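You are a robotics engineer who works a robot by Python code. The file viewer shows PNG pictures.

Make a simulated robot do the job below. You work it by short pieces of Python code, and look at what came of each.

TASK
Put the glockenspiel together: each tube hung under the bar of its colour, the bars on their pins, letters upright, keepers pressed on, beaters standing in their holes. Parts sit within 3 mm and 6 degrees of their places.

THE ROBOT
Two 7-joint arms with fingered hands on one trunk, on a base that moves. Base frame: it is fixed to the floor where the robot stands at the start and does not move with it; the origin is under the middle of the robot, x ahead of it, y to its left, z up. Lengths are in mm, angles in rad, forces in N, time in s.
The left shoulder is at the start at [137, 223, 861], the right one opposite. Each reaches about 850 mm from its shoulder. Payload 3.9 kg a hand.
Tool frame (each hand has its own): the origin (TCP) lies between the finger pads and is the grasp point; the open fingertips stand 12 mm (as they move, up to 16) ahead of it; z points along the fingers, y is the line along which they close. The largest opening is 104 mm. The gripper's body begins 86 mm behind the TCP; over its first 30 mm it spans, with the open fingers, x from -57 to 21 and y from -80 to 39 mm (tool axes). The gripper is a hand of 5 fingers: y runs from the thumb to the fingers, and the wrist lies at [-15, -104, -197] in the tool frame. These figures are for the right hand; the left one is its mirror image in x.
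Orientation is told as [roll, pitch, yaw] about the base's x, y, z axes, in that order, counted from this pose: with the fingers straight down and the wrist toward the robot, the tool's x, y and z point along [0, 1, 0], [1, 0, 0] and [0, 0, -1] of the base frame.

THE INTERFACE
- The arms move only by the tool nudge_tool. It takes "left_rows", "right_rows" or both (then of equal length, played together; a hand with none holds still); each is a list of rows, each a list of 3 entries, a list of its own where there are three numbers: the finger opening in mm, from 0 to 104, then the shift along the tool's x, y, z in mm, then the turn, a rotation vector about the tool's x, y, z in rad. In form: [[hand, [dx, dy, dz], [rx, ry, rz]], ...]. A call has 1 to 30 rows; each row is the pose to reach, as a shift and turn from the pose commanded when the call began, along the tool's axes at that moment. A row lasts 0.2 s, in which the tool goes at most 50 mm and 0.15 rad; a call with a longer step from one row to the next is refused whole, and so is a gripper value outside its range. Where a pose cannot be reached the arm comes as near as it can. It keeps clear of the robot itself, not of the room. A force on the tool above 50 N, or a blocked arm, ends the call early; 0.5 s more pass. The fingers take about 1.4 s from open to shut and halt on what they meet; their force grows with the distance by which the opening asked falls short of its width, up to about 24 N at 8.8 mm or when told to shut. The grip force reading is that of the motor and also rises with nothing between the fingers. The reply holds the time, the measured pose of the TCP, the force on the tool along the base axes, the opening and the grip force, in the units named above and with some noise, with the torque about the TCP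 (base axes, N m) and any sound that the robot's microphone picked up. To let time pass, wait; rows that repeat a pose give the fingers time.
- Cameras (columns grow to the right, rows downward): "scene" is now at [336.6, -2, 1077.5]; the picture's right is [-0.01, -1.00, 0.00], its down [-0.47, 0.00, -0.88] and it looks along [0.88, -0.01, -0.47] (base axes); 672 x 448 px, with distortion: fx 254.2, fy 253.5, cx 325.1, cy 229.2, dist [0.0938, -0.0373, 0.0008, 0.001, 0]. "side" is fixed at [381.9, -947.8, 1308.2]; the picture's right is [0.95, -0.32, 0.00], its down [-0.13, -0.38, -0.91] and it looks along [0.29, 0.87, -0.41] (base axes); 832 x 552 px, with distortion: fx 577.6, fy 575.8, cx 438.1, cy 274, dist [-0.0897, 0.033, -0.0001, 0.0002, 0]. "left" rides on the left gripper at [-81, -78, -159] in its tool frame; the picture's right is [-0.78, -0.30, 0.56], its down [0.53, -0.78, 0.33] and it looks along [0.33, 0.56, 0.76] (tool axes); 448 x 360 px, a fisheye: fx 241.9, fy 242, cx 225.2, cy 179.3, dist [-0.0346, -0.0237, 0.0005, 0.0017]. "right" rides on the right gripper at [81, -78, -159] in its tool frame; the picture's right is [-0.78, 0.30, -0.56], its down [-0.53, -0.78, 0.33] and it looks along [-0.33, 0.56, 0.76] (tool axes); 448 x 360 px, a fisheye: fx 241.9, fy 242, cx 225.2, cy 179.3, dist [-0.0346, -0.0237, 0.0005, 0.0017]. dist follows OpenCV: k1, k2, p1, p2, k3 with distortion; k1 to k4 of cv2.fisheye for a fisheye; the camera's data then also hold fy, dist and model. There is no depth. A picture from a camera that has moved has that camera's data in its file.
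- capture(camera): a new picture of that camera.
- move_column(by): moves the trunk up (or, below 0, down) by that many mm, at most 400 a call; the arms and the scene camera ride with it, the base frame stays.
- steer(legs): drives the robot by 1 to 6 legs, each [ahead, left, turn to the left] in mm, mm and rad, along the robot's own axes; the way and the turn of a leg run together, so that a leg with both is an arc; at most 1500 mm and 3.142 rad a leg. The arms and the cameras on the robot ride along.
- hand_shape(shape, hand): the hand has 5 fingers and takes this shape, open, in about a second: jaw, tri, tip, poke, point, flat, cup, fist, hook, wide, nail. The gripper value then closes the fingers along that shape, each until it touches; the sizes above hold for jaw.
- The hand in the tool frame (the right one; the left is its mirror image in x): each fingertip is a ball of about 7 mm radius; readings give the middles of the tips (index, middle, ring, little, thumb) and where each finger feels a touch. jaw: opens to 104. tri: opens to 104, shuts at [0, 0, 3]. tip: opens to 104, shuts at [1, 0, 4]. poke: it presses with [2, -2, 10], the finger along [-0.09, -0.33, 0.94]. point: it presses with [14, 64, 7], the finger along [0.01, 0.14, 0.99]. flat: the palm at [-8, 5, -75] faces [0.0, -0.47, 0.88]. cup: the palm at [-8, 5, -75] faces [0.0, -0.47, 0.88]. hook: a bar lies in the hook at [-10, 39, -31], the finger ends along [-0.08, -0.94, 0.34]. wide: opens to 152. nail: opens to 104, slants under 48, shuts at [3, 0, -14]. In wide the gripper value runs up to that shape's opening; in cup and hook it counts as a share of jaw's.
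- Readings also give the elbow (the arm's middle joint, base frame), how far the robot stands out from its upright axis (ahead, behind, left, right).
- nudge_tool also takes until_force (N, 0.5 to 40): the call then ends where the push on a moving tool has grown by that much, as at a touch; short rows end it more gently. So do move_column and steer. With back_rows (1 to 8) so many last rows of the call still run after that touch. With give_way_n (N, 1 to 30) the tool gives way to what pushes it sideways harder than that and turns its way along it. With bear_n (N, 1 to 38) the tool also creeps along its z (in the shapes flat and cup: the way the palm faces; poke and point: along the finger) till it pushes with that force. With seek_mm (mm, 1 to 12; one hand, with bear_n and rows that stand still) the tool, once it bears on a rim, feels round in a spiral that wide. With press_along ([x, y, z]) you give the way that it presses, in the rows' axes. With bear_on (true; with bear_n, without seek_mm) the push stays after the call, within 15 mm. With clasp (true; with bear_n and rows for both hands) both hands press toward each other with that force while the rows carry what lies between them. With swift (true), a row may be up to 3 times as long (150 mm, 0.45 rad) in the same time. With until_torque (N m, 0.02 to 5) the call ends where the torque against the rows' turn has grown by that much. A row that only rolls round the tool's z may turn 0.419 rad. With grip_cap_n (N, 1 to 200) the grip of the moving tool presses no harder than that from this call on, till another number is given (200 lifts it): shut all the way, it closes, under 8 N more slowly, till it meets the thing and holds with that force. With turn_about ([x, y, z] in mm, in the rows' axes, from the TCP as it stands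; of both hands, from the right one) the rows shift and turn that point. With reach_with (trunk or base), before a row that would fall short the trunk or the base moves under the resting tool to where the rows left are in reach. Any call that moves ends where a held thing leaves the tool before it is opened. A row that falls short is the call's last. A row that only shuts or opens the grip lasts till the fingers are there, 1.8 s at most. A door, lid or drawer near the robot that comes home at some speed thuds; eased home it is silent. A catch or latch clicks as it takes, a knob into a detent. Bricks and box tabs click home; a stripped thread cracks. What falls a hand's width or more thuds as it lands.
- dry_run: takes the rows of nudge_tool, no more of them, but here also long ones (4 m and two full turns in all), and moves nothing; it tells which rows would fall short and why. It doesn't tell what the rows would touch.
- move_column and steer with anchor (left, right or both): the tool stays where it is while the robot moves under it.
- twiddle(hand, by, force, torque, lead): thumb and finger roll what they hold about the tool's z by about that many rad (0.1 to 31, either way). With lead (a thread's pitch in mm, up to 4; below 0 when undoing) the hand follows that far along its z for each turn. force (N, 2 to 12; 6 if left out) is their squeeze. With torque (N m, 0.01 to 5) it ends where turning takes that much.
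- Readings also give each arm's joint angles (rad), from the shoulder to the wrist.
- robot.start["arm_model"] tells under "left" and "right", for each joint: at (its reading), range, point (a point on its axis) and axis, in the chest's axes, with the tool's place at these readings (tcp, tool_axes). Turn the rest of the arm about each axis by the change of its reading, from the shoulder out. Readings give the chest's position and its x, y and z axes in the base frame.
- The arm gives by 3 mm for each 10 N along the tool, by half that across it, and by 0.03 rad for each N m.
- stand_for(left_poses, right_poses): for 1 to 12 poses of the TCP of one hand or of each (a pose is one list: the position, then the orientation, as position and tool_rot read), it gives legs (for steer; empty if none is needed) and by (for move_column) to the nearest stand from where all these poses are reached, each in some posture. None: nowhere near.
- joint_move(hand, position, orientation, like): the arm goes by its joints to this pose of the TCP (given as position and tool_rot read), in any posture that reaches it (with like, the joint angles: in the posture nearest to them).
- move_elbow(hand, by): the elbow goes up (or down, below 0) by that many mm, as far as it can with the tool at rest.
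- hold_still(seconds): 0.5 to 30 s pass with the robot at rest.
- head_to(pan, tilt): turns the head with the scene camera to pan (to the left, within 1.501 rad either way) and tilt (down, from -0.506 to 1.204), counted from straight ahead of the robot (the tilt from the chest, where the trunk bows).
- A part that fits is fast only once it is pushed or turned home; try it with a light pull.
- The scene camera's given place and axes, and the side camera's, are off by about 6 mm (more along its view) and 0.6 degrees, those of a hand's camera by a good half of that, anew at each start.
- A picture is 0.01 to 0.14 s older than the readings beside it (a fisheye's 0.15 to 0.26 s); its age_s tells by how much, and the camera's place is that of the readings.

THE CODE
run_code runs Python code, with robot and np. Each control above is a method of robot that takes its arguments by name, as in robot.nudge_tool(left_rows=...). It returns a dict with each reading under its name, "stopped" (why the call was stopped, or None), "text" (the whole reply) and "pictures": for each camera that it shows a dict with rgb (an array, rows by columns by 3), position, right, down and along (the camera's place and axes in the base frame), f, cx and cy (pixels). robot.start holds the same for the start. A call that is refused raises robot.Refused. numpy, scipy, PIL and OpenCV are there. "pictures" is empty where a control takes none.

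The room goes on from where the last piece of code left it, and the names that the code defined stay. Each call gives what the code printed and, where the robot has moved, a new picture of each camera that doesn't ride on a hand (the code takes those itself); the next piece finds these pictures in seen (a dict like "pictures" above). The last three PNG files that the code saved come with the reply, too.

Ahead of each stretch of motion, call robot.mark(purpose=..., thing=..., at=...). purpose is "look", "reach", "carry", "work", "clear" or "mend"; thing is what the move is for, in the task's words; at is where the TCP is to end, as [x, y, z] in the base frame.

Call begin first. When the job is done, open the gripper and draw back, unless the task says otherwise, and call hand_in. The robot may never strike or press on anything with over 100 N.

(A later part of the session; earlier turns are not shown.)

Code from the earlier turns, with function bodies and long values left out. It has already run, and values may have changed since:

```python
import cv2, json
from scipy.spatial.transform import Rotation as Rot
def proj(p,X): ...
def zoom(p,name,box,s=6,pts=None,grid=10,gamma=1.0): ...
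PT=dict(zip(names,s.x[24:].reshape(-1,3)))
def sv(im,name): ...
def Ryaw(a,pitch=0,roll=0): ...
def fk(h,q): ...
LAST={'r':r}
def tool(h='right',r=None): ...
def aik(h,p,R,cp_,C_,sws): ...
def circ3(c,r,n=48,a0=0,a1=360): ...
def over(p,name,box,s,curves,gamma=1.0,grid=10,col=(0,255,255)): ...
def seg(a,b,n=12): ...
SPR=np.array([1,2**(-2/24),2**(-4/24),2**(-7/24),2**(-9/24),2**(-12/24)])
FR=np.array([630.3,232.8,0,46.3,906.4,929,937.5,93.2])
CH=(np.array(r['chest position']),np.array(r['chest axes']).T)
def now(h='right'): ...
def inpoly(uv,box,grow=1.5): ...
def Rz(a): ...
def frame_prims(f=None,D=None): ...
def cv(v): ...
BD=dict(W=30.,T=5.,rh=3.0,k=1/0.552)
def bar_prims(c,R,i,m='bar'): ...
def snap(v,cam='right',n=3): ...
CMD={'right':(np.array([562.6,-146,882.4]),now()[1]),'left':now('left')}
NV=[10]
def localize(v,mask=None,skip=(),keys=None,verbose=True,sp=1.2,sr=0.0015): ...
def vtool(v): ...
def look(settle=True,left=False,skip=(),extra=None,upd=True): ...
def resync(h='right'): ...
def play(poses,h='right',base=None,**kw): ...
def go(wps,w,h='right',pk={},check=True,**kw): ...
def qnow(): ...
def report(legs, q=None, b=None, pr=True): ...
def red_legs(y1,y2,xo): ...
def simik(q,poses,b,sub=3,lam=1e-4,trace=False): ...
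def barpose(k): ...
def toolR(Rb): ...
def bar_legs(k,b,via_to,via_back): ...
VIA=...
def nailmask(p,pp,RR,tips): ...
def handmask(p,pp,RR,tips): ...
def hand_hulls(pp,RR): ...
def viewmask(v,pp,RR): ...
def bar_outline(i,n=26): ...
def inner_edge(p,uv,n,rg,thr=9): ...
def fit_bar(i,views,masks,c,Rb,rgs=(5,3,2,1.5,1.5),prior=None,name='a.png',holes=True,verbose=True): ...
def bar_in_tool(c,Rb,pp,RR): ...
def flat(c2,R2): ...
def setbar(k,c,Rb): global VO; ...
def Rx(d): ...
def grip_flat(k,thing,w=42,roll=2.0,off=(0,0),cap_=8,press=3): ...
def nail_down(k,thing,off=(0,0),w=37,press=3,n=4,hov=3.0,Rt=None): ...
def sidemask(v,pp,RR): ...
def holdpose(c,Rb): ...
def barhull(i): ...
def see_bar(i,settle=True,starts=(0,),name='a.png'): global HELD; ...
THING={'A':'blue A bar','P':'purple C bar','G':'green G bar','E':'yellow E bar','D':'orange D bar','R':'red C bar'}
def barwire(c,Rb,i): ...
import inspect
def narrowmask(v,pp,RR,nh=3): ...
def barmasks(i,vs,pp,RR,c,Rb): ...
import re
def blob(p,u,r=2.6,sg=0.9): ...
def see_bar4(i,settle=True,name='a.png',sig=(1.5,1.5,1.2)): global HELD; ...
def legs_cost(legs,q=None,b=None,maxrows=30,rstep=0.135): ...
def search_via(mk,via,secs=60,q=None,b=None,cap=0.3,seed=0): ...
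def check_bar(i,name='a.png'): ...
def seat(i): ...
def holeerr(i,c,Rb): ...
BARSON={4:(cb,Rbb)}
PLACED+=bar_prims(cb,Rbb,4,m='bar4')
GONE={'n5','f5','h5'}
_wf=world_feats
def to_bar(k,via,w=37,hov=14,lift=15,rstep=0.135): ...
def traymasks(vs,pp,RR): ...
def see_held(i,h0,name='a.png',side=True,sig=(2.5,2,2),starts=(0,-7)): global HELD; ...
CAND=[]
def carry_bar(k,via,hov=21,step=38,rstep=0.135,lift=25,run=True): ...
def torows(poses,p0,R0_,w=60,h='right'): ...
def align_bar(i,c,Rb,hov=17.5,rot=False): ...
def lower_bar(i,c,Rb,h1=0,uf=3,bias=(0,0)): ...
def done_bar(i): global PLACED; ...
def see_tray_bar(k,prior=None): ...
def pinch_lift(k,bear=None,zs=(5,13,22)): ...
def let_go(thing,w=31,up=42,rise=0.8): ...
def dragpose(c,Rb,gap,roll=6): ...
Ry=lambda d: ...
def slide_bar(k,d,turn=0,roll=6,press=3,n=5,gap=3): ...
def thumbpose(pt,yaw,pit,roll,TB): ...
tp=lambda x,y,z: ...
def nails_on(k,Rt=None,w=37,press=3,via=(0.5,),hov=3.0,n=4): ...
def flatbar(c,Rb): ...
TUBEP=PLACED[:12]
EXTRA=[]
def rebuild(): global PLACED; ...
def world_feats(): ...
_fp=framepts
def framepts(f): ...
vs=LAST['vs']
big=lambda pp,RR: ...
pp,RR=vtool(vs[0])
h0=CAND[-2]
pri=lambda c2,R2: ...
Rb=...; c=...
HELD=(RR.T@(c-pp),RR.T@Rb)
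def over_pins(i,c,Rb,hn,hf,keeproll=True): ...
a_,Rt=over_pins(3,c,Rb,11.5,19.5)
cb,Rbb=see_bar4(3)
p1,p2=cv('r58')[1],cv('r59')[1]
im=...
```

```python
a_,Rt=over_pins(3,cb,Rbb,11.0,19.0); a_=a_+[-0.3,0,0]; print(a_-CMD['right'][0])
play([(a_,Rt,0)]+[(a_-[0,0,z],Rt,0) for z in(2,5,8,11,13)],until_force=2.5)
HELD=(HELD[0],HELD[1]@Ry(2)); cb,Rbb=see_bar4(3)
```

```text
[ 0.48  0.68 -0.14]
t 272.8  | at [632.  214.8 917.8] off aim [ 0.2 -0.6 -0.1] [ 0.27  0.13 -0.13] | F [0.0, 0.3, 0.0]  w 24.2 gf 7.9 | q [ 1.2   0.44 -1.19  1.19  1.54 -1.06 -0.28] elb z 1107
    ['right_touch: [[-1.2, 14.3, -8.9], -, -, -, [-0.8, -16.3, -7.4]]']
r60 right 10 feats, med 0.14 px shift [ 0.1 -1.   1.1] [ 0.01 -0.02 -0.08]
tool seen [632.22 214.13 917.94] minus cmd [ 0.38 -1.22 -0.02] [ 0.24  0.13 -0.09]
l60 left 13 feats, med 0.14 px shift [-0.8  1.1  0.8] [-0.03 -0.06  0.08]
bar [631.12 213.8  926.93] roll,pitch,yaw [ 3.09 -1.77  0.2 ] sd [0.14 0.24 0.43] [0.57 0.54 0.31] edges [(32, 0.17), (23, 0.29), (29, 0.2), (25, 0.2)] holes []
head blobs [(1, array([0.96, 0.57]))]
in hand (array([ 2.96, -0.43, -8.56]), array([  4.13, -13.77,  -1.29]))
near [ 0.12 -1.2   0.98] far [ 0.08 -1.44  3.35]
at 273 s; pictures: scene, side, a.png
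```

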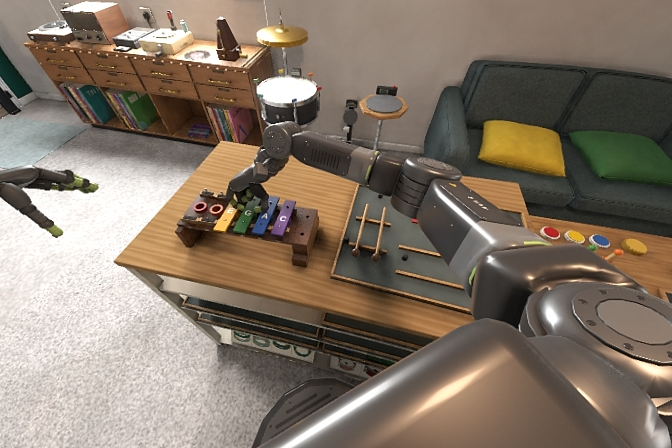

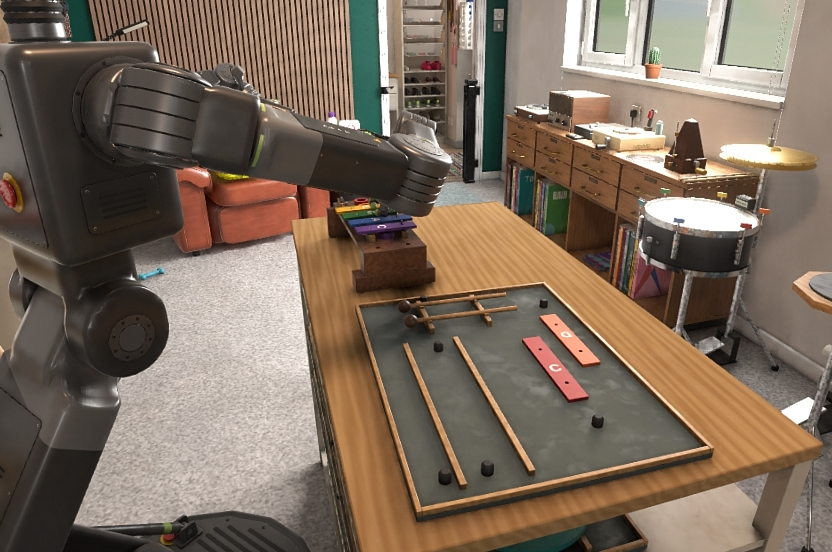

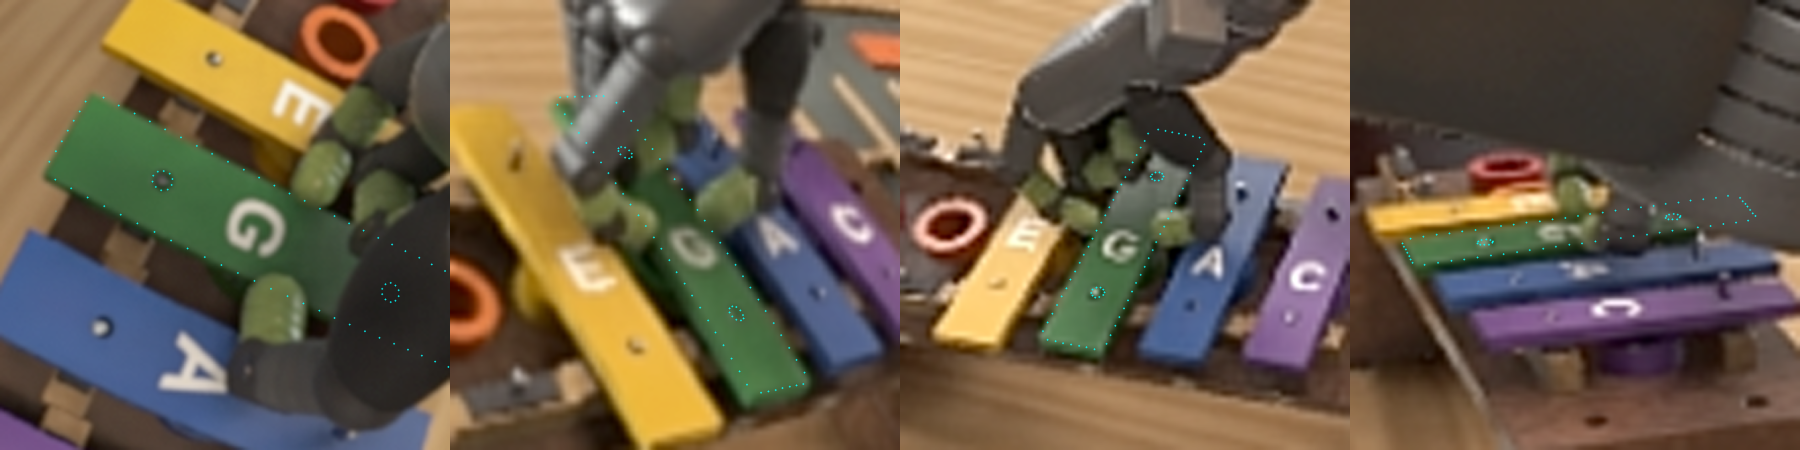

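```python
r=let_go(THING['G'],w=32)
def done_bar(i):
    GONE.update({'n%d'%(i+1),'f%d'%(i+1),'h%d'%(i+1)}); c,Rb=check_bar(i); BARSON[i]=(c,Rb); rebuild(); return c,Rb
done_bar(3)
b=CMD['right']; cR,RRd=barpose('R'); V=lambda l,t=np.eye(3):[(np.array(x[:3],float),Ryaw(x[3])@t) for x in l]
def R_legs(v): 
    Rt=toolR(RRd); s=seat(0)[0]; Rp=Ryaw(90.4)@Ry(9)
    return [('to',[(b[0]+[0,0,15],b[1])]+V(v[0])+[(cR+[0,0,35],Rt),(cR+[0,0,5],Rt)]),('down',[(cR+[0,0,-12],Rt),(cR+[-14,0,-12],Rt)]),('carry',[(cR+[-14,0,35],Rt)]+V(v[1],Ry(9))+[(s+[0,-20,38],Rp),(s+[0,0,28],Rp),(s+[0,0,12],Rp)]),('set',[(s+[0,0,-10],Rp)])]
report(R_legs(VIA['R']))
```

```text
t 275.6  | at [632.4 214.4 958.5] off aim [ 0.2  0.3 -1.5] [-0.06  0.   -0.02] | F [0.4, 0.3, -0.1]  w 31.6 gf 0.0 | q [ 1.25  0.45 -1.17  1.23  1.54 -1.12 -0.23] elb z 1121
r61 right 11 feats, med 0.16 px shift [ 0.4 -1.1  0.3] [0.11 0.09 0.04]
tool seen [632.96 214.31 959.24] minus cmd [ 0.74  0.18 -0.7 ] [ 0.08 -0.01 -0.05]
l61 left 14 feats, med 0.16 px shift [-0.7  0.8  0.6] [-0.05 -0.09  0.07]
bar [630.86 214.1  924.84] roll,pitch,yaw [ 1.3  -0.23  0.6 ] sd [0.16 0.14 0.22] [0.77 0.31 0.2 ] edges [(41, 0.18), (36, 0.22)] holes []
near [-0.3  -1.32 -0.08] far [-0.3  -1.03  0.23]
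  to       rows 18 err 0.1 margin 0.04 (j6) maxstep 0.20 elbow z 1120..1146 end 1120 q [ 1.04  0.97 -1.19  0.61  1.66 -1.9  -2.82]
  down     rows  1 err 0.1 margin 0.15 (j6) maxstep 0.00 elbow z 1114..1114 end 1114 q [ 0.98  1.01 -1.17  0.7   1.7  -1.86 -2.77]
  carry    rows 21 err 12.2 margin 0.01 (j6) maxstep 0.29 elbow z 1120..1168 end 1159 q [ 1.38 -0.14 -1.24  0.29  1.67 -1.   -0.62]
  set      rows  1 err 20.2 margin 0.30 (j2) maxstep 0.00 elbow z 1142..1142 end 1142 q [ 1.33 -0.1  -1.26  0.38  1.65 -0.96 -0.58]
at 276 s; pictures: scene, side, a.png
```

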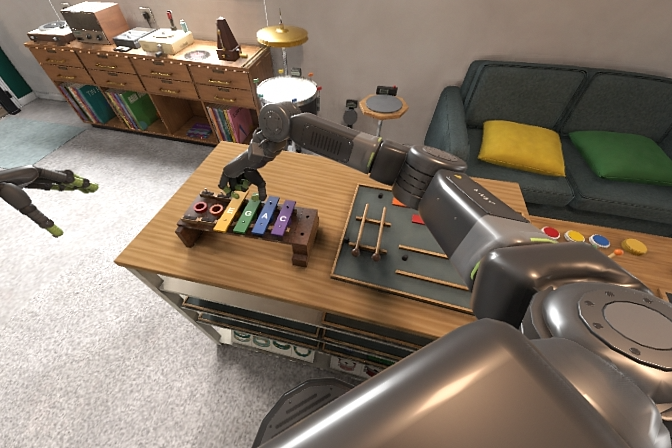

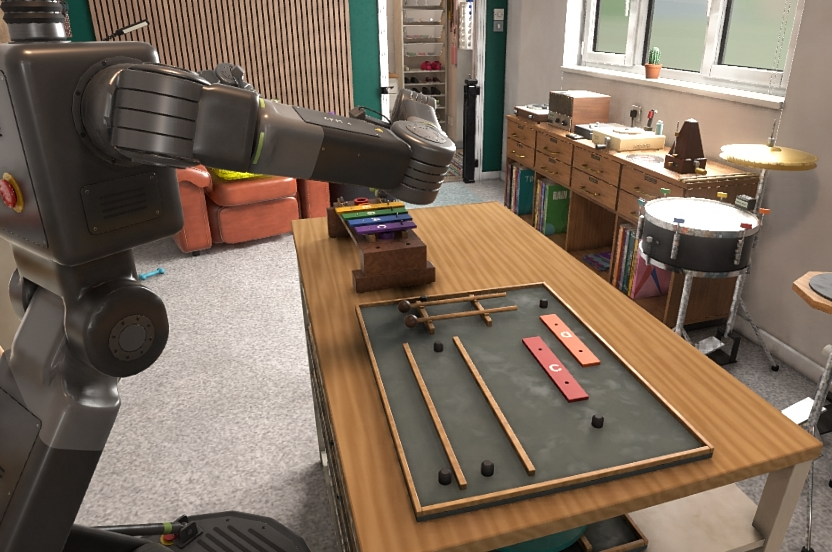

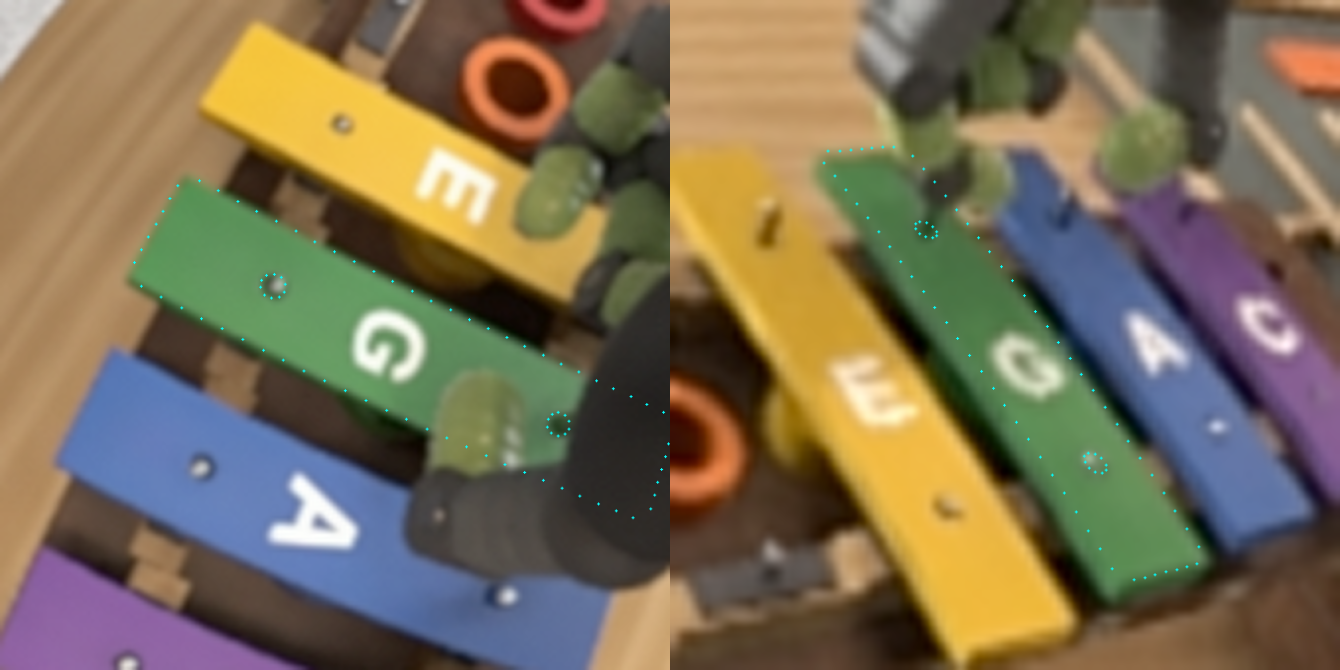

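```python
def R_legs(v,pit=5):
    Rt=toolR(RRd); s=seat(0)[0]; Rp=Ryaw(90.4)@Ry(pit)
    return [('to',[(b[0]+[0,0,12],b[1])]+V(v[0])+[(cR+[-3,0,28],Rt),(cR+[0,0,3],Rt)]),('down',[(cR+[0,0,-12],Rt),(cR+[-14,0,-12],Rt)]),('carry',[(cR+[-14,0,22],Rt)]+V(v[1],Ry(pit))+[(s+[0,-20,36],Rp),(s+[0,0,26],Rp),(s+[0,0,12],Rp)]),('set',[(s+[0,0,-10],Rp)])]
vR=search_via(R_legs,([(660,30,970,105),(735,-230,900,160)],[(725,-260,885,155),(650,20,975,105)]),secs=80)
report(R_legs(vR)); report(R_legs(vR,8)[2:],*report(R_legs(vR)[:2],pr=False)[:2])
```

```text
1602 tries [-0.24  0.09 39.  ] [[[615, 137, 970, 84], [788, -138, 900, 144]], [[767, -200, 885, 160], [673, 86, 975, 121]]]
  to       rows 18 err 0.1 margin 0.09 (j6) maxstep 0.29 elbow z 1123..1135 end 1123 q [ 1.07  0.98 -1.27  0.6   1.72 -1.88 -2.82]
  down     rows  1 err 0.1 margin 0.17 (j6) maxstep 0.00 elbow z 1119..1119 end 1119 q [ 1.01  1.02 -1.26  0.7   1.75 -1.84 -2.78]
  carry    rows 20 err 1.0 margin 0.09 (j4) maxstep 0.31 elbow z 1125..1172 end 1172 q [ 1.42 -0.23 -1.21  0.13  1.63 -0.98 -0.71]
  set      rows  1 err 3.3 margin 0.08 (j4) maxstep 0.00 elbow z 1161..1161 end 1161 q [ 1.38 -0.23 -1.21  0.12  1.63 -0.95 -0.73]
  carry    rows 20 err 8.8 margin 0.09 (j6) maxstep 0.41 elbow z 1125..1176 end 1162 q [ 1.39 -0.17 -1.22  0.24  1.65 -1.   -0.64]
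  set      rows  1 err 13.0 margin 0.23 (j4) maxstep 0.00 elbow z 1149..1149 end 1149 q [ 1.35 -0.15 -1.23  0.27  1.64 -0.96 -0.65]
at 276 s; pictures: none, as the robot has not moved
```

```python
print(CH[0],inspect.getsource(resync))
CH0=[CH[0].copy(),CH[1].copy()]; base0=np.array([153.7,-92.0,0]); b0=CMD['right']
def with_base(dx,dy,turn,dz=0):
    T=Rz(turn); CH[0]=base0+T@(CH0[0]-base0)+[dx,dy,dz]; CH[1]=T@CH0[1]
    return base0+T@(b0[0]-base0)+[dx,dy,dz],T@b0[1]
try:
    for cfg in((0,35,0,0),(0,55,0,0),(0,55,0,25),(0,20,0.1,0),(0,0,0.16,0)):
        b=with_base(*cfg); print(cfg); report(R_legs(vR,9),b=b)
finally:
    CH[0],CH[1]=CH0[0].copy(),CH0[1].copy(); b=b0
```

```text
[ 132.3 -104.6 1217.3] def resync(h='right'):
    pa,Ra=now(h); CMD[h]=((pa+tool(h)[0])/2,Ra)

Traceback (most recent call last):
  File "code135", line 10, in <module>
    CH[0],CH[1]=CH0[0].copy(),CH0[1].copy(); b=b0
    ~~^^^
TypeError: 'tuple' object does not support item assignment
at 276 s; pictures: none, as the robot has not moved
```

```python
def with_base(dx,dy,turn,dz=0):
    global CH
    T=Rz(turn); CH=(base0+T@(CH0[0]-base0)+[dx,dy,dz],T@CH0[1])
    return base0+T@(b0[0]-base0)+[dx,dy,dz],T@b0[1]
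try:
    for cfg in((0,35,0,0),(0,55,0,0),(0,55,0,25),(0,20,0.1,0),(0,0,0.16,0)):
        b=with_base(*cfg); print(cfg); report(R_legs(vR,9),b=b)
finally:
    CH=(CH0[0].copy(),CH0[1].copy()); b=b0
print(LAST['r']['text'])
```

```text
(0, 35, 0, 0)
  to       rows 19 err 0.1 margin 0.09 (j6) maxstep 0.29 elbow z 1125..1138 end 1125 q [ 1.06  1.01 -1.27  0.54  1.7  -1.89 -2.91]
  down     rows  1 err 0.1 margin 0.14 (j7) maxstep 0.00 elbow z 1121..1121 end 1121 q [ 0.99  1.05 -1.26  0.66  1.74 -1.84 -2.86]
  carry    rows 20 err 0.1 margin 0.08 (j6) maxstep 0.20 elbow z 1128..1148 end 1145 q [ 1.34  0.04 -1.25  0.6   1.6  -1.01 -0.46]
  set      rows  1 err 0.1 margin 0.42 (j2) maxstep 0.00 elbow z 1135..1135 end 1135 q [ 1.31  0.02 -1.25  0.55  1.61 -0.98 -0.51]
(0, 55, 0, 0)
  to       rows 19 err 0.1 margin 0.03 (j7) maxstep 0.31 elbow z 1125..1143 end 1125 q [ 1.05  1.01 -1.28  0.5   1.69 -1.89 -2.97]
  down     rows  1 err 0.1 margin 0.09 (j7) maxstep 0.00 elbow z 1122..1122 end 1122 q [ 0.98  1.07 -1.26  0.62  1.73 -1.84 -2.91]
  carry    rows 20 err 0.1 margin 0.07 (j6) maxstep 0.21 elbow z 1129..1143 end 1137 q [ 1.32  0.14 -1.27  0.78  1.57 -1.01 -0.38]
  set      rows  1 err 0.1 margin 0.53 (j2) maxstep 0.00 elbow z 1127..1127 end 1127 q [ 1.29  0.12 -1.27  0.74  1.57 -0.98 -0.42]
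(0, 55, 0, 25)
  to       rows 19 err 3.8 margin 0.02 (j7) maxstep 0.32 elbow z 1134..1160 end 1134 q [ 0.97  0.98 -1.14  0.46  1.6  -1.87 -2.99]
  down     rows  1 err 0.1 margin 0.02 (j7) maxstep 0.00 elbow z 1126..1126 end 1126 q [ 0.92  0.98 -1.11  0.49  1.61 -1.84 -2.98]
  carry    rows 20 err 0.1 margin 0.06 (j7) maxstep 0.21 elbow z 1126..1143 end 1136 q [ 1.23  0.1  -1.1   0.73  1.42 -1.04 -0.43]
  set      rows  1 err 0.1 margin 0.48 (j2) maxstep 0.00 elbow z 1128..1128 end 1128 q [ 1.2   0.08 -1.1   0.68  1.42 -1.01 -0.47]
(0, 20, 0.1, 0)
  to       rows 20 err 0.1 margin 0.14 (j6) maxstep 0.30 elbow z 1126..1151 end 1135 q [ 0.93  1.18 -1.22  0.73  1.81 -1.83 -2.82]
  down     rows  1 err 0.1 margin 0.21 (j7) maxstep 0.00 elbow z 1134..1134 end 1134 q [ 0.86  1.21 -1.22  0.81  1.85 -1.78 -2.79]
  carry    rows 20 err 0.1 margin 0.13 (j6) maxstep 0.20 elbow z 1137..1150 end 1140 q [ 1.33  0.17 -1.26  0.72  1.57 -0.99 -0.37]
  set      rows  1 err 0.1 margin 0.55 (j2) maxstep 0.00 elbow z 1130..1130 end 1130 q [ 1.3   0.15 -1.26  0.68  1.58 -0.96 -0.41]
(0, 0, 0.16, 0)
  to       rows 20 err 0.1 margin 0.19 (j6) maxstep 0.30 elbow z 1126..1157 end 1144 q [ 0.86  1.27 -1.21  0.83  1.89 -1.79 -2.77]
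  down     rows  1 err 0.1 margin 0.26 (j7) maxstep 0.00 elbow z 1144..1144 end 1144 q [ 0.8   1.29 -1.21  0.9   1.93 -1.72 -2.74]
  carry    rows 20 err 0.1 margin 0.17 (j6) maxstep 0.20 elbow z 1139..1159 end 1142 q [ 1.33  0.19 -1.25  0.69  1.58 -0.98 -0.36]
  set      rows  1 err 0.1 margin 0.58 (j2) maxstep 0.00 elbow z 1132..1132 end 1132 q [ 1.3   0.17 -1.25  0.64  1.58 -0.95 -0.41]
clock: 276.1
left_position: [486.1, 501.6, 1022.2]
left_tool_rot: [-0.539, -0.079, 0.145]
left_force: [-0.8, 0.5, -0.3]
left_mean force: [-0.03, -0.49, 0.06]
left_moment: [-0.01, -0.05, -0.01]
left_grip_width: 103.7
left_grip_force: 0.0
left_shape: jaw
left_fingertips: [[-6.2, 57.4, 3.5], [10.4, 59.4, 3.7], [27.9, 60.8, 0.5], [43.0, 57.5, -19.0], [0.2, -59.1, 2.0]]
left_joint angles: [1.363, 0.691, -1.162, 0.798, 2.042, -1.194, -0.419]
left_elbow: [113.4, 411.6, 1162.2]
right_position: [632.4, 214.8, 958.6]
right_tool_rot: [0.208, 0.014, 1.592]
right_force: [0.3, -0.6, 0.0]
right_mean force: [0.13, 0.19, -0.16]
right_moment: [-0.05, 0.01, -0.03]
right_grip_width: 31.6
right_grip_force: 0.0
right_shape: nail
right_fingertips: [[1.5, 23.0, -13.8], [-8.9, -4.3, -47.4], [-25.0, -7.1, -55.8], [-35.7, -8.4, -62.3], [1.8, -24.2, -15.0]]
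right_joint angles: [1.253, 0.447, -1.171, 1.222, 1.543, -1.121, -0.23]
right_elbow: [606.2, -176.0, 1119.0]
trunk travel left (down, up): [-328.0, 63.0]
robot x, y, heading: [153.7, -92.1, 0.66]
stands out: [708.0, 349.0, 492.0, 426.0]
chest position: [132.8, -100.7, 1214.2]
chest axes: [[0.7905, 0.6121, -0.0183], [-0.6123, 0.7907, -0.0008], [0.0139, 0.0118, 0.9998]]
head pan, tilt: [-0.452, 0.88]
at 276 s; pictures: none, as the robot has not moved
```

```python
ps_=snap('s62','scene'); pd_=snap('d62','side')
def ring(r,z,n=90): return circ3([153.7,-92.1,z],r,n)
over(ps_,'a.png',(190,290,430,448),5,[ring(250,280),ring(300,280),seg((455,-500,280),(455,300,280),60),seg((455,-500,0),(455,300,0),30)],gamma=0.7)
over(pd_,'b.png',(0,380,460,552),3,[ring(250,280),ring(300,280),seg((455,-500,280),(455,300,280),60)],gamma=0.7)
print(robot.start['text'][:1500])
```

```text
clock: 0.0
left_position: [555.4, 77.9, 1098.5]
left_tool_rot: [0.003, 0.001, 0.001]
left_force: [-0.5, -0.9, 0.2]
left_moment: [0.01, -0.02, -0.03]
left_grip_width: 103.7
left_grip_force: 0.0
left_shape: jaw
left_fingertips: [[-6.2, 57.4, 3.5], [10.4, 59.4, 3.7], [27.9, 60.8, 0.5], [43.0, 57.5, -19.0], [0.2, -59.1, 2.0]]
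left_joint angles: [2.766, 0.267, -1.14, 1.155, 1.45, -2.012, 0.878]
left_elbow: [372.9, 290.9, 1079.1]
right_position: [365.0, -285.9, 1168.2]
right_tool_rot: [0.002, 0.0, 0.002]
right_force: [0.2, -0.5, -1.0]
right_moment: [0.0, -0.01, -0.03]
right_grip_width: 103.5
right_grip_force: 0.0
right_shape: jaw
right_fingertips: [[5.9, 57.4, 3.2], [-10.4, 59.2, 3.1], [-28.7, 59.0, 0.3], [-42.8, 57.0, -18.9], [0.3, -58.7, 1.5]]
right_joint angles: [0.648, 2.496, 0.833, 1.304, 2.332, -1.85, 0.442]
right_elbow: [103.2, -407.6, 1131.4]
trunk travel left (down, up): [-25.0, 366.0]
robot x, y, heading: [-3.7, 1.9, -0.0]
stands out: [631.0, 462.0, 370.0, 488.0]
chest position: [103.0, -1.1, 877.9]
chest axes: [[0.8899, 0.0004, -0.4561], [0.0, 1.0, 0.0009], [0.4561, -0.0008, 0.8899]]
head pan, tilt: [-0.012, 0.021]
at 276 s; pictures: a.png, b.png
```

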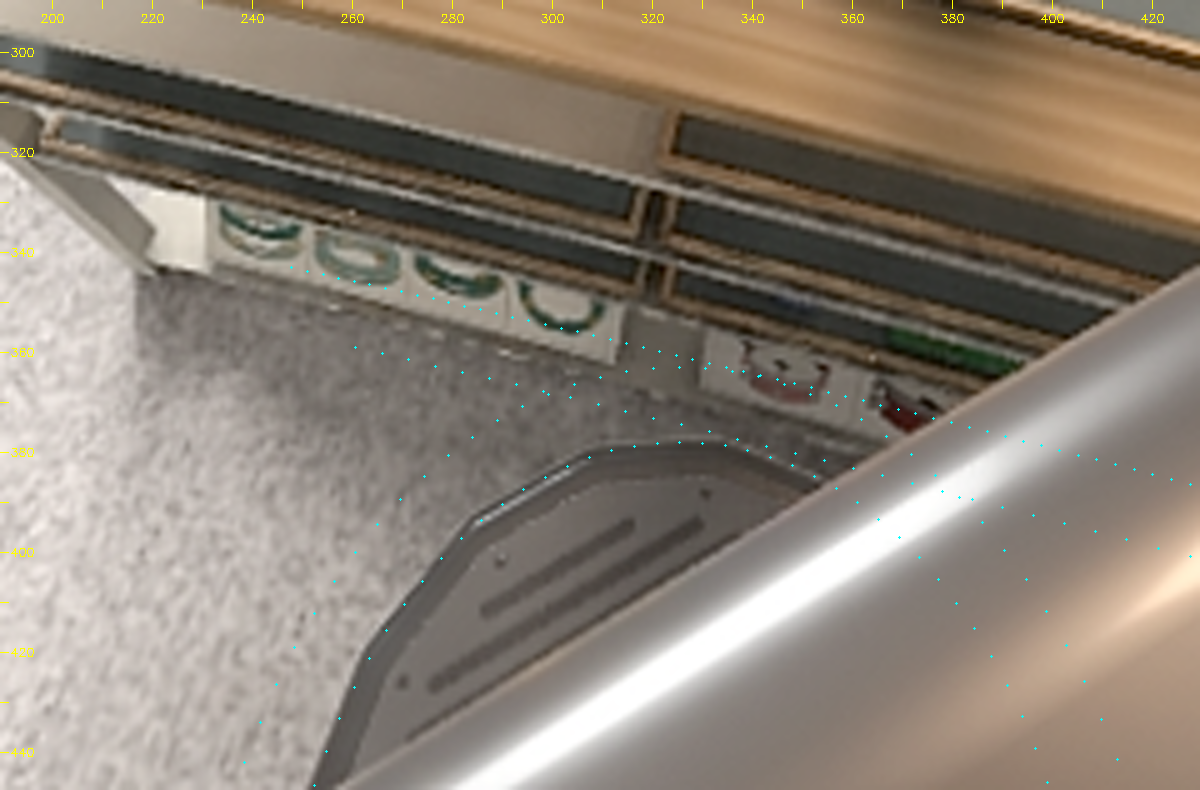

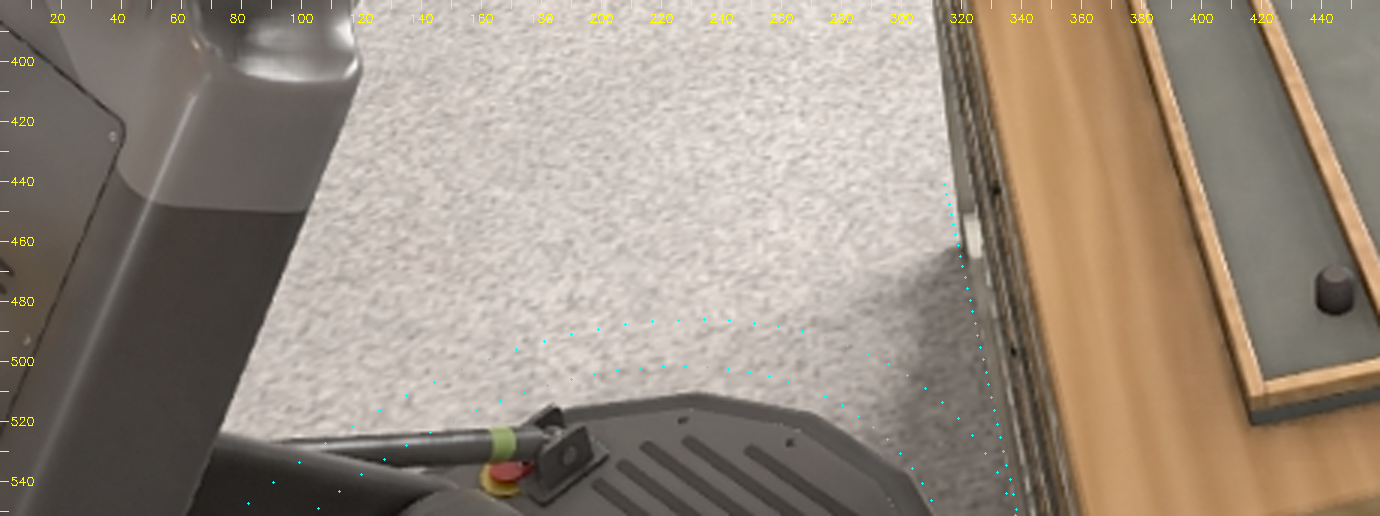

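```python
T=Rz(0.15); lp,lR=tool('left'); sol=aik('left',lp,lR,base0+T@(CH0[0]-base0),T@CH0[1],[60,90]); print([np.round(x,2) for x in sol])
assert sol and sol[0][3]>0.3
robot.mark(purpose='reach',thing=THING['R'],at=(cR-[0,0,12]).round(1).tolist())
r=robot.steer(legs=[[0,0,0.15]],anchor='both'); LAST['r']=r; print(r['stopped'],r['text'][-520:],r['left_position'],r['right_position'],r['right_joint angles'],r['left_joint angles'])
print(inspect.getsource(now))
```

```text
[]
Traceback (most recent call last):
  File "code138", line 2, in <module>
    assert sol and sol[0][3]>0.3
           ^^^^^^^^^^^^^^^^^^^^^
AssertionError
at 276 s; pictures: none, as the robot has not moved
```

```python
robot.mark(purpose='reach',thing=THING['R'],at=(cR-[0,0,12]).round(1).tolist())
r=robot.steer(legs=[[0,0,0.15]],anchor='right'); LAST['r']=r; print(r['stopped'],r['text'][-420:],r['left_position'],r['right_position'],r['right_joint angles'])
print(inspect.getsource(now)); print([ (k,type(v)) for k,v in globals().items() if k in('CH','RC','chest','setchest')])
```

```text
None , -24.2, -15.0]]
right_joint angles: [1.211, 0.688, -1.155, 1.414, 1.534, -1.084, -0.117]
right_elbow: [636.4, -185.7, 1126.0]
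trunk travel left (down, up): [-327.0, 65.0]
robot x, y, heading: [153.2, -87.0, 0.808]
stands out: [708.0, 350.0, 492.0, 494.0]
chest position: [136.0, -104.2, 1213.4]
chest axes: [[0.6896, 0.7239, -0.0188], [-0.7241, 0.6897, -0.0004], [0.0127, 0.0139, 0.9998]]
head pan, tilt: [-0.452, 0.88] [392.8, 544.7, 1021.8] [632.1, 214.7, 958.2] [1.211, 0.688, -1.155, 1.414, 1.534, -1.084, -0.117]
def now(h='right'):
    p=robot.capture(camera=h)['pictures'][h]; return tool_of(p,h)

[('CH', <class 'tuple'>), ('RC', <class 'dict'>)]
at 278 s; pictures: scene, side
```

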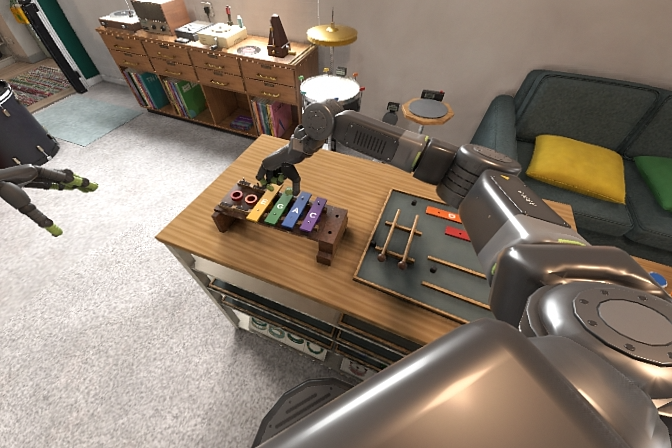

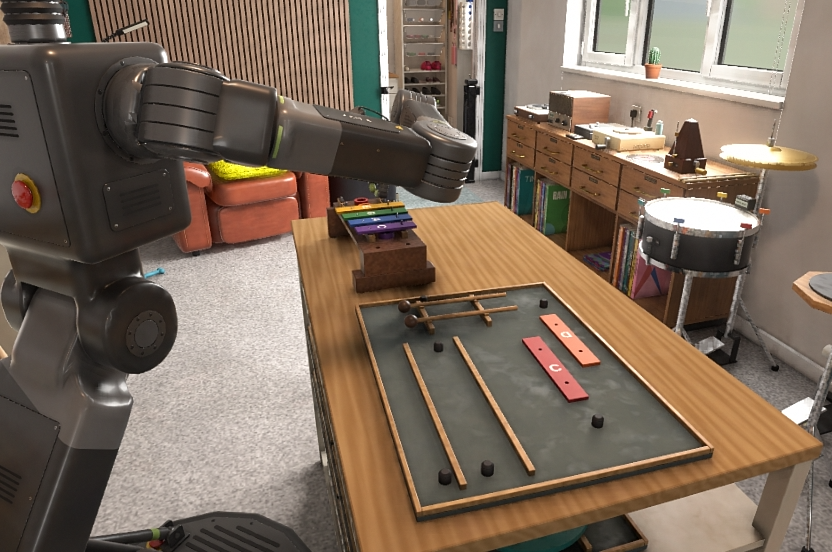

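```python
r=LAST['r']; print([k for k in r if 'chest' in k]); CH=(np.array(r['chest position'],float)+[0,-2,2],np.array(r['chest axes'],float).T)
v=look(settle=False,left=True); pp,RR=vtool(v); print(CH[0]+CH[1]@fk('right',qnow())[0]-pp)
snap('s63','scene'); localize('s63',viewmask('s63',pp,RR))
p=cv(LAST['vl'])[1]; zoom(p,'a.png',(250,60,448,230),5)
b=CMD['right']; report(R_legs(vR,9))
```

```text
['chest position', 'chest axes']
r62 right 12 feats, med 0.18 px shift [-1.1 -0.4  1.3] [ 0.09  0.04 -0.  ]
tool seen [632.24 215.27 958.87] minus cmd [-0.72  0.95 -0.38] [-0.09 -0.06 -0.08]
l62 left 17 feats, med 0.15 px shift [-0.6  0.4  0.4] [-0.05 -0.03 -0.07]
[-0.83 -3.88  3.78]
s63 scene 19 feats, med 0.17 px shift [-0.4 -1.  -0. ] [ 0.03 -0.01  0.  ]
  to       rows 18 err 0.1 margin 0.19 (j6) maxstep 0.31 elbow z 1127..1155 end 1143 q [ 0.87  1.26 -1.21  0.83  1.88 -1.79 -2.76]
  down     rows  1 err 0.0 margin 0.26 (j7) maxstep 0.00 elbow z 1143..1143 end 1143 q [ 0.81  1.29 -1.22  0.91  1.92 -1.73 -2.74]
  carry    rows 20 err 0.1 margin 0.16 (j6) maxstep 0.20 elbow z 1138..1158 end 1141 q [ 1.34  0.19 -1.25  0.69  1.58 -0.98 -0.36]
  set      rows  1 err 0.1 margin 0.57 (j2) maxstep 0.00 elbow z 1132..1132 end 1132 q [ 1.31  0.17 -1.25  0.65  1.58 -0.96 -0.4 ]
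at 278 s; pictures: a.png
```

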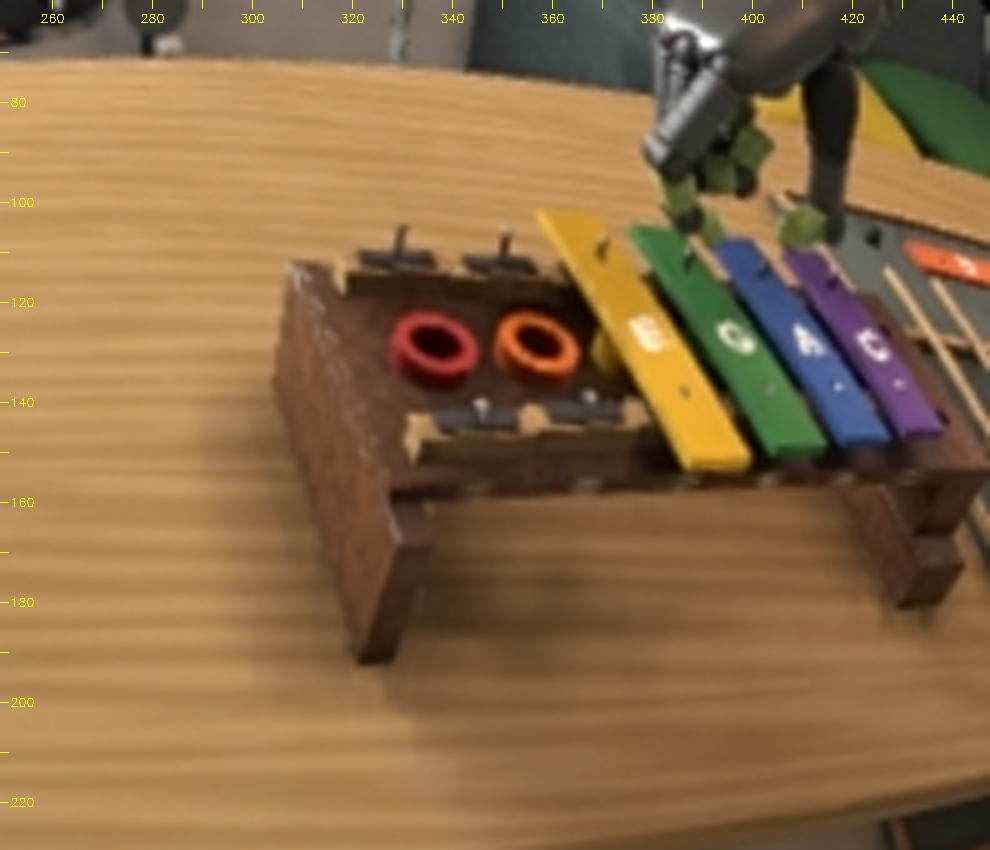

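```python
CH=(np.array(r['chest position'],float),CH[1])
cR,RRd=barpose('R'); Rt=toolR(RRd); b=CMD['right']; a_=cR+[0,0,17]-Rt@[0,-3,-14.3]
wps=[(b[0]+[0,-8,12],b[1])]+V([(670,20,970,108),(765,-205,905,155)])+[(a_+[-2,0,25],Rt),(a_,Rt)]
report([('to',wps)]); robot.mark(purpose='reach',thing=THING['R'],at=(a_-[0,0,15]).round(1).tolist())
r=go(wps,42,pk=dict(blend=30,rstep=0.135)); print(r['right_fingertips'])
c2,R2=see_tray_bar('R',prior=flat)
```

```text
to       rows 17 err 0.1 margin 0.18 (j6) maxstep 0.26 elbow z 1125..1166 end 1140 q [ 0.82  1.27 -1.14  0.86  1.86 -1.8  -2.75]
t 282.5  | at [ 771.1 -312.9  836.1] off aim [-2.2 -0.6  1. ] [-0.25 -0.13 -0.41] | F [-0.5, 0.2, -0.3]  w 41.9 gf 0.1 | q [ 0.75  1.29 -1.06  0.91  1.85 -1.8  -2.71] elb z 1139
[[1.0, 28.4, -14.0], [-8.9, -4.3, -47.4], [-25.0, -7.1, -55.8], [-35.7, -8.4, -62.3], [0.6, -28.1, -15.9]]
r63 right 5 feats, med 0.29 px shift [-1.  -0.7  0.8] [ 0.05 -0.04  0.07]
tool seen [ 771.12 -314.1   835.07] minus cmd [-2.2  -1.81 -0.05] [-0.31 -0.08 -0.45]
d163 side 14 feats, med 0.15 px shift [-0.1  0.5 -0.6] [0.01 0.04 0.07]
bar [ 775.79 -312.88  832.92] roll,pitch,yaw [-0.    0.03 85.99] sd [0.13 0.09 0.17] [0.21 0.16 0.15] edges [(27, 0.09), (35, 0.09)] holes [('r63', -1, [-0.1, 0.0]), ('d163', -1, [-0.1, -0.2])]
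moved [-0.52 -0.4   0.51]
at 283 s; pictures: scene, side, a.png
```

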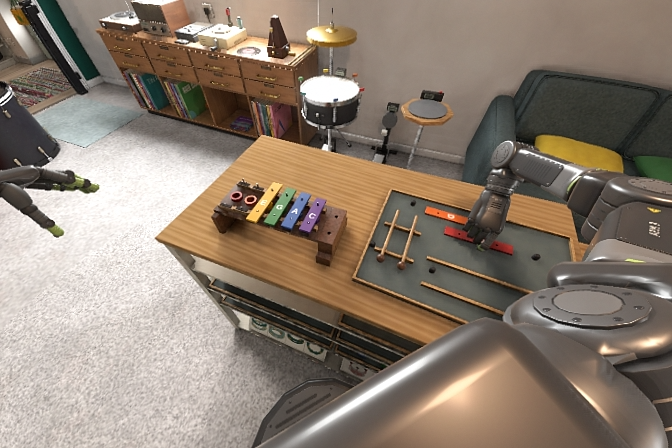

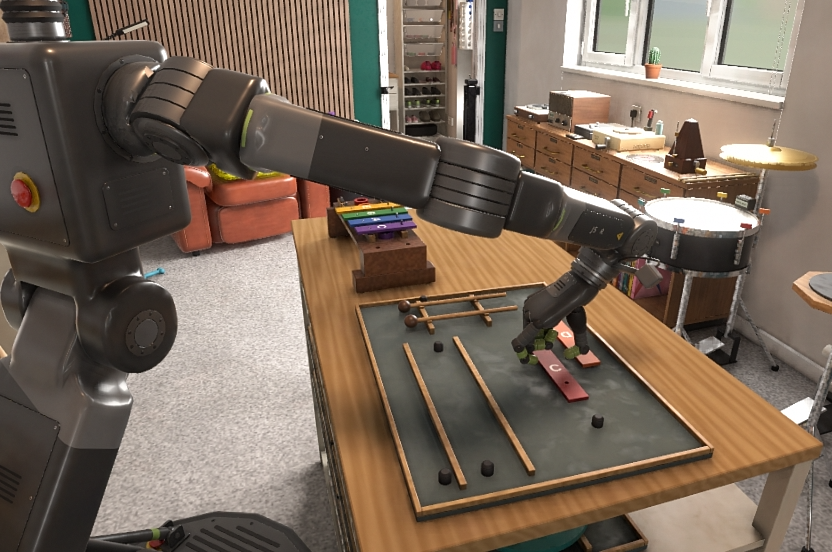

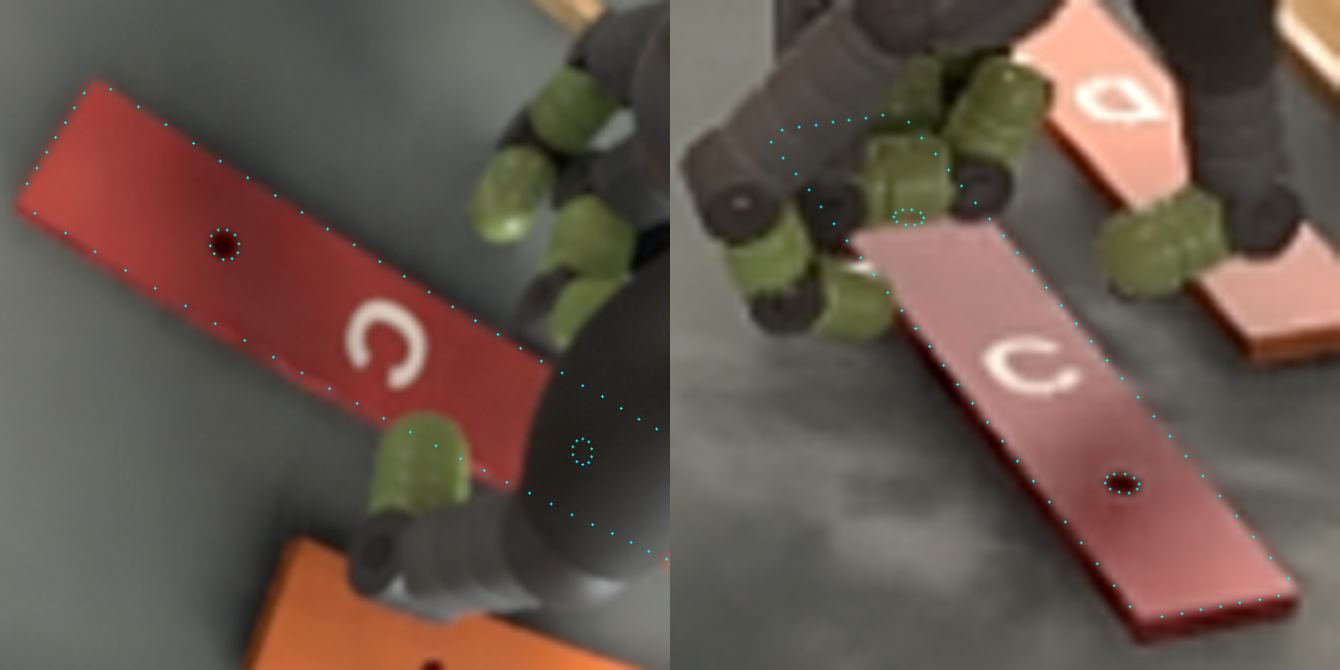

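```python
setbar('R',c2,R2); cR,RRd=barpose('R'); Rt=toolR(RRd); b=CMD['right']; a_=cR+[0,0,1.8+3]-Rt@[-0.3,-2.3,-14.5]
play([(np.r_[a_[:2],a_[2]+(b[0][2]-a_[2])*t],Rt,42) for t in(0.75,0.3,0)],until_force=4)
b=CMD['right']; robot.mark(purpose='work',thing=THING['R'],at=(a_+Rt[:,1]*11-[0,0,3]).round(1).tolist())
r=play([(b[0]+Rt[:,1]*t,Rt,42) for t in(0,0,2,6,10,11,11)],bear_n=3)
sk=('R1','R2'); v=look(skip=sk); pp,RR=vtool(v); nm='d%d'%(100+NV[0]); snap(nm,'side'); localize(nm,viewmask(nm,pp,RR),skip=sk)
c2,R2=fit_bar(0,[v,nm],traymasks([v,nm],pp,RR),cR+Rt[:,1]*7,RRd,rgs=(6,4,3,2,1.5),prior=flat); print(c2-cR,bar_in_tool(c2,R2,pp,RR),LAST['r']['right_fingertips'])
```

```text
t 284.2  | at [ 776.1 -310.8  823.2] off aim [2.6 2.2 0. ] [0.21 0.23 0.17] | F [0.1, 0.9, 0.8]  w 41.9 gf 0.1 | q [ 0.82  1.26 -1.15  0.84  1.87 -1.79 -2.76] elb z 1134
t 286.1  | at [ 763.7 -309.2  820.7] off aim [ 1.2  3.  -2.5] [0.2  0.21 0.08] | F [1.4, -0.3, 3.4]  w 42.5 gf 0.1 | q [ 0.78  1.29 -1.15  0.92  1.9  -1.75 -2.72] elb z 1139
    ['right_touch: [[5.3, 25.4, -6.7], -, -, -, [-1.2, -23.1, -8.5]]']
r64 right 4 feats, med 0.16 px shift [ 0.5 -1.3  1.4] [ 0.04 -0.26  0.03]
tool seen [ 763.93 -310.72  820.75] minus cmd [ 0.25 -1.47  0.04] [-0.25  0.01  0.08]
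d164 side 13 feats, med 0.16 px shift [ 0.1  0.4 -0.6] [0.01 0.03 0.09]
bar [ 770.16 -312.11  832.6 ] roll,pitch,yaw [ 0.22  0.03 86.47] sd [0.13 0.09 0.16] [0.31 0.15 0.15] edges [(37, 0.11), (29, 0.09)] holes [('r64', -1, [-0.1, -0.3]), ('d164', -1, [-0.3, -0.1])]
[-5.63  0.78 -0.32] (array([  0.99,  -6.27, -11.87]), array([-0.  , -0.07,  0.32])) [[0.6, 27.9, -14.5], [-8.9, -4.3, -47.4], [-25.0, -7.1, -55.8], [-35.7, -8.4, -62.3], [1.8, -29.0, -15.3]]
at 287 s; pictures: scene, side, a.png
```

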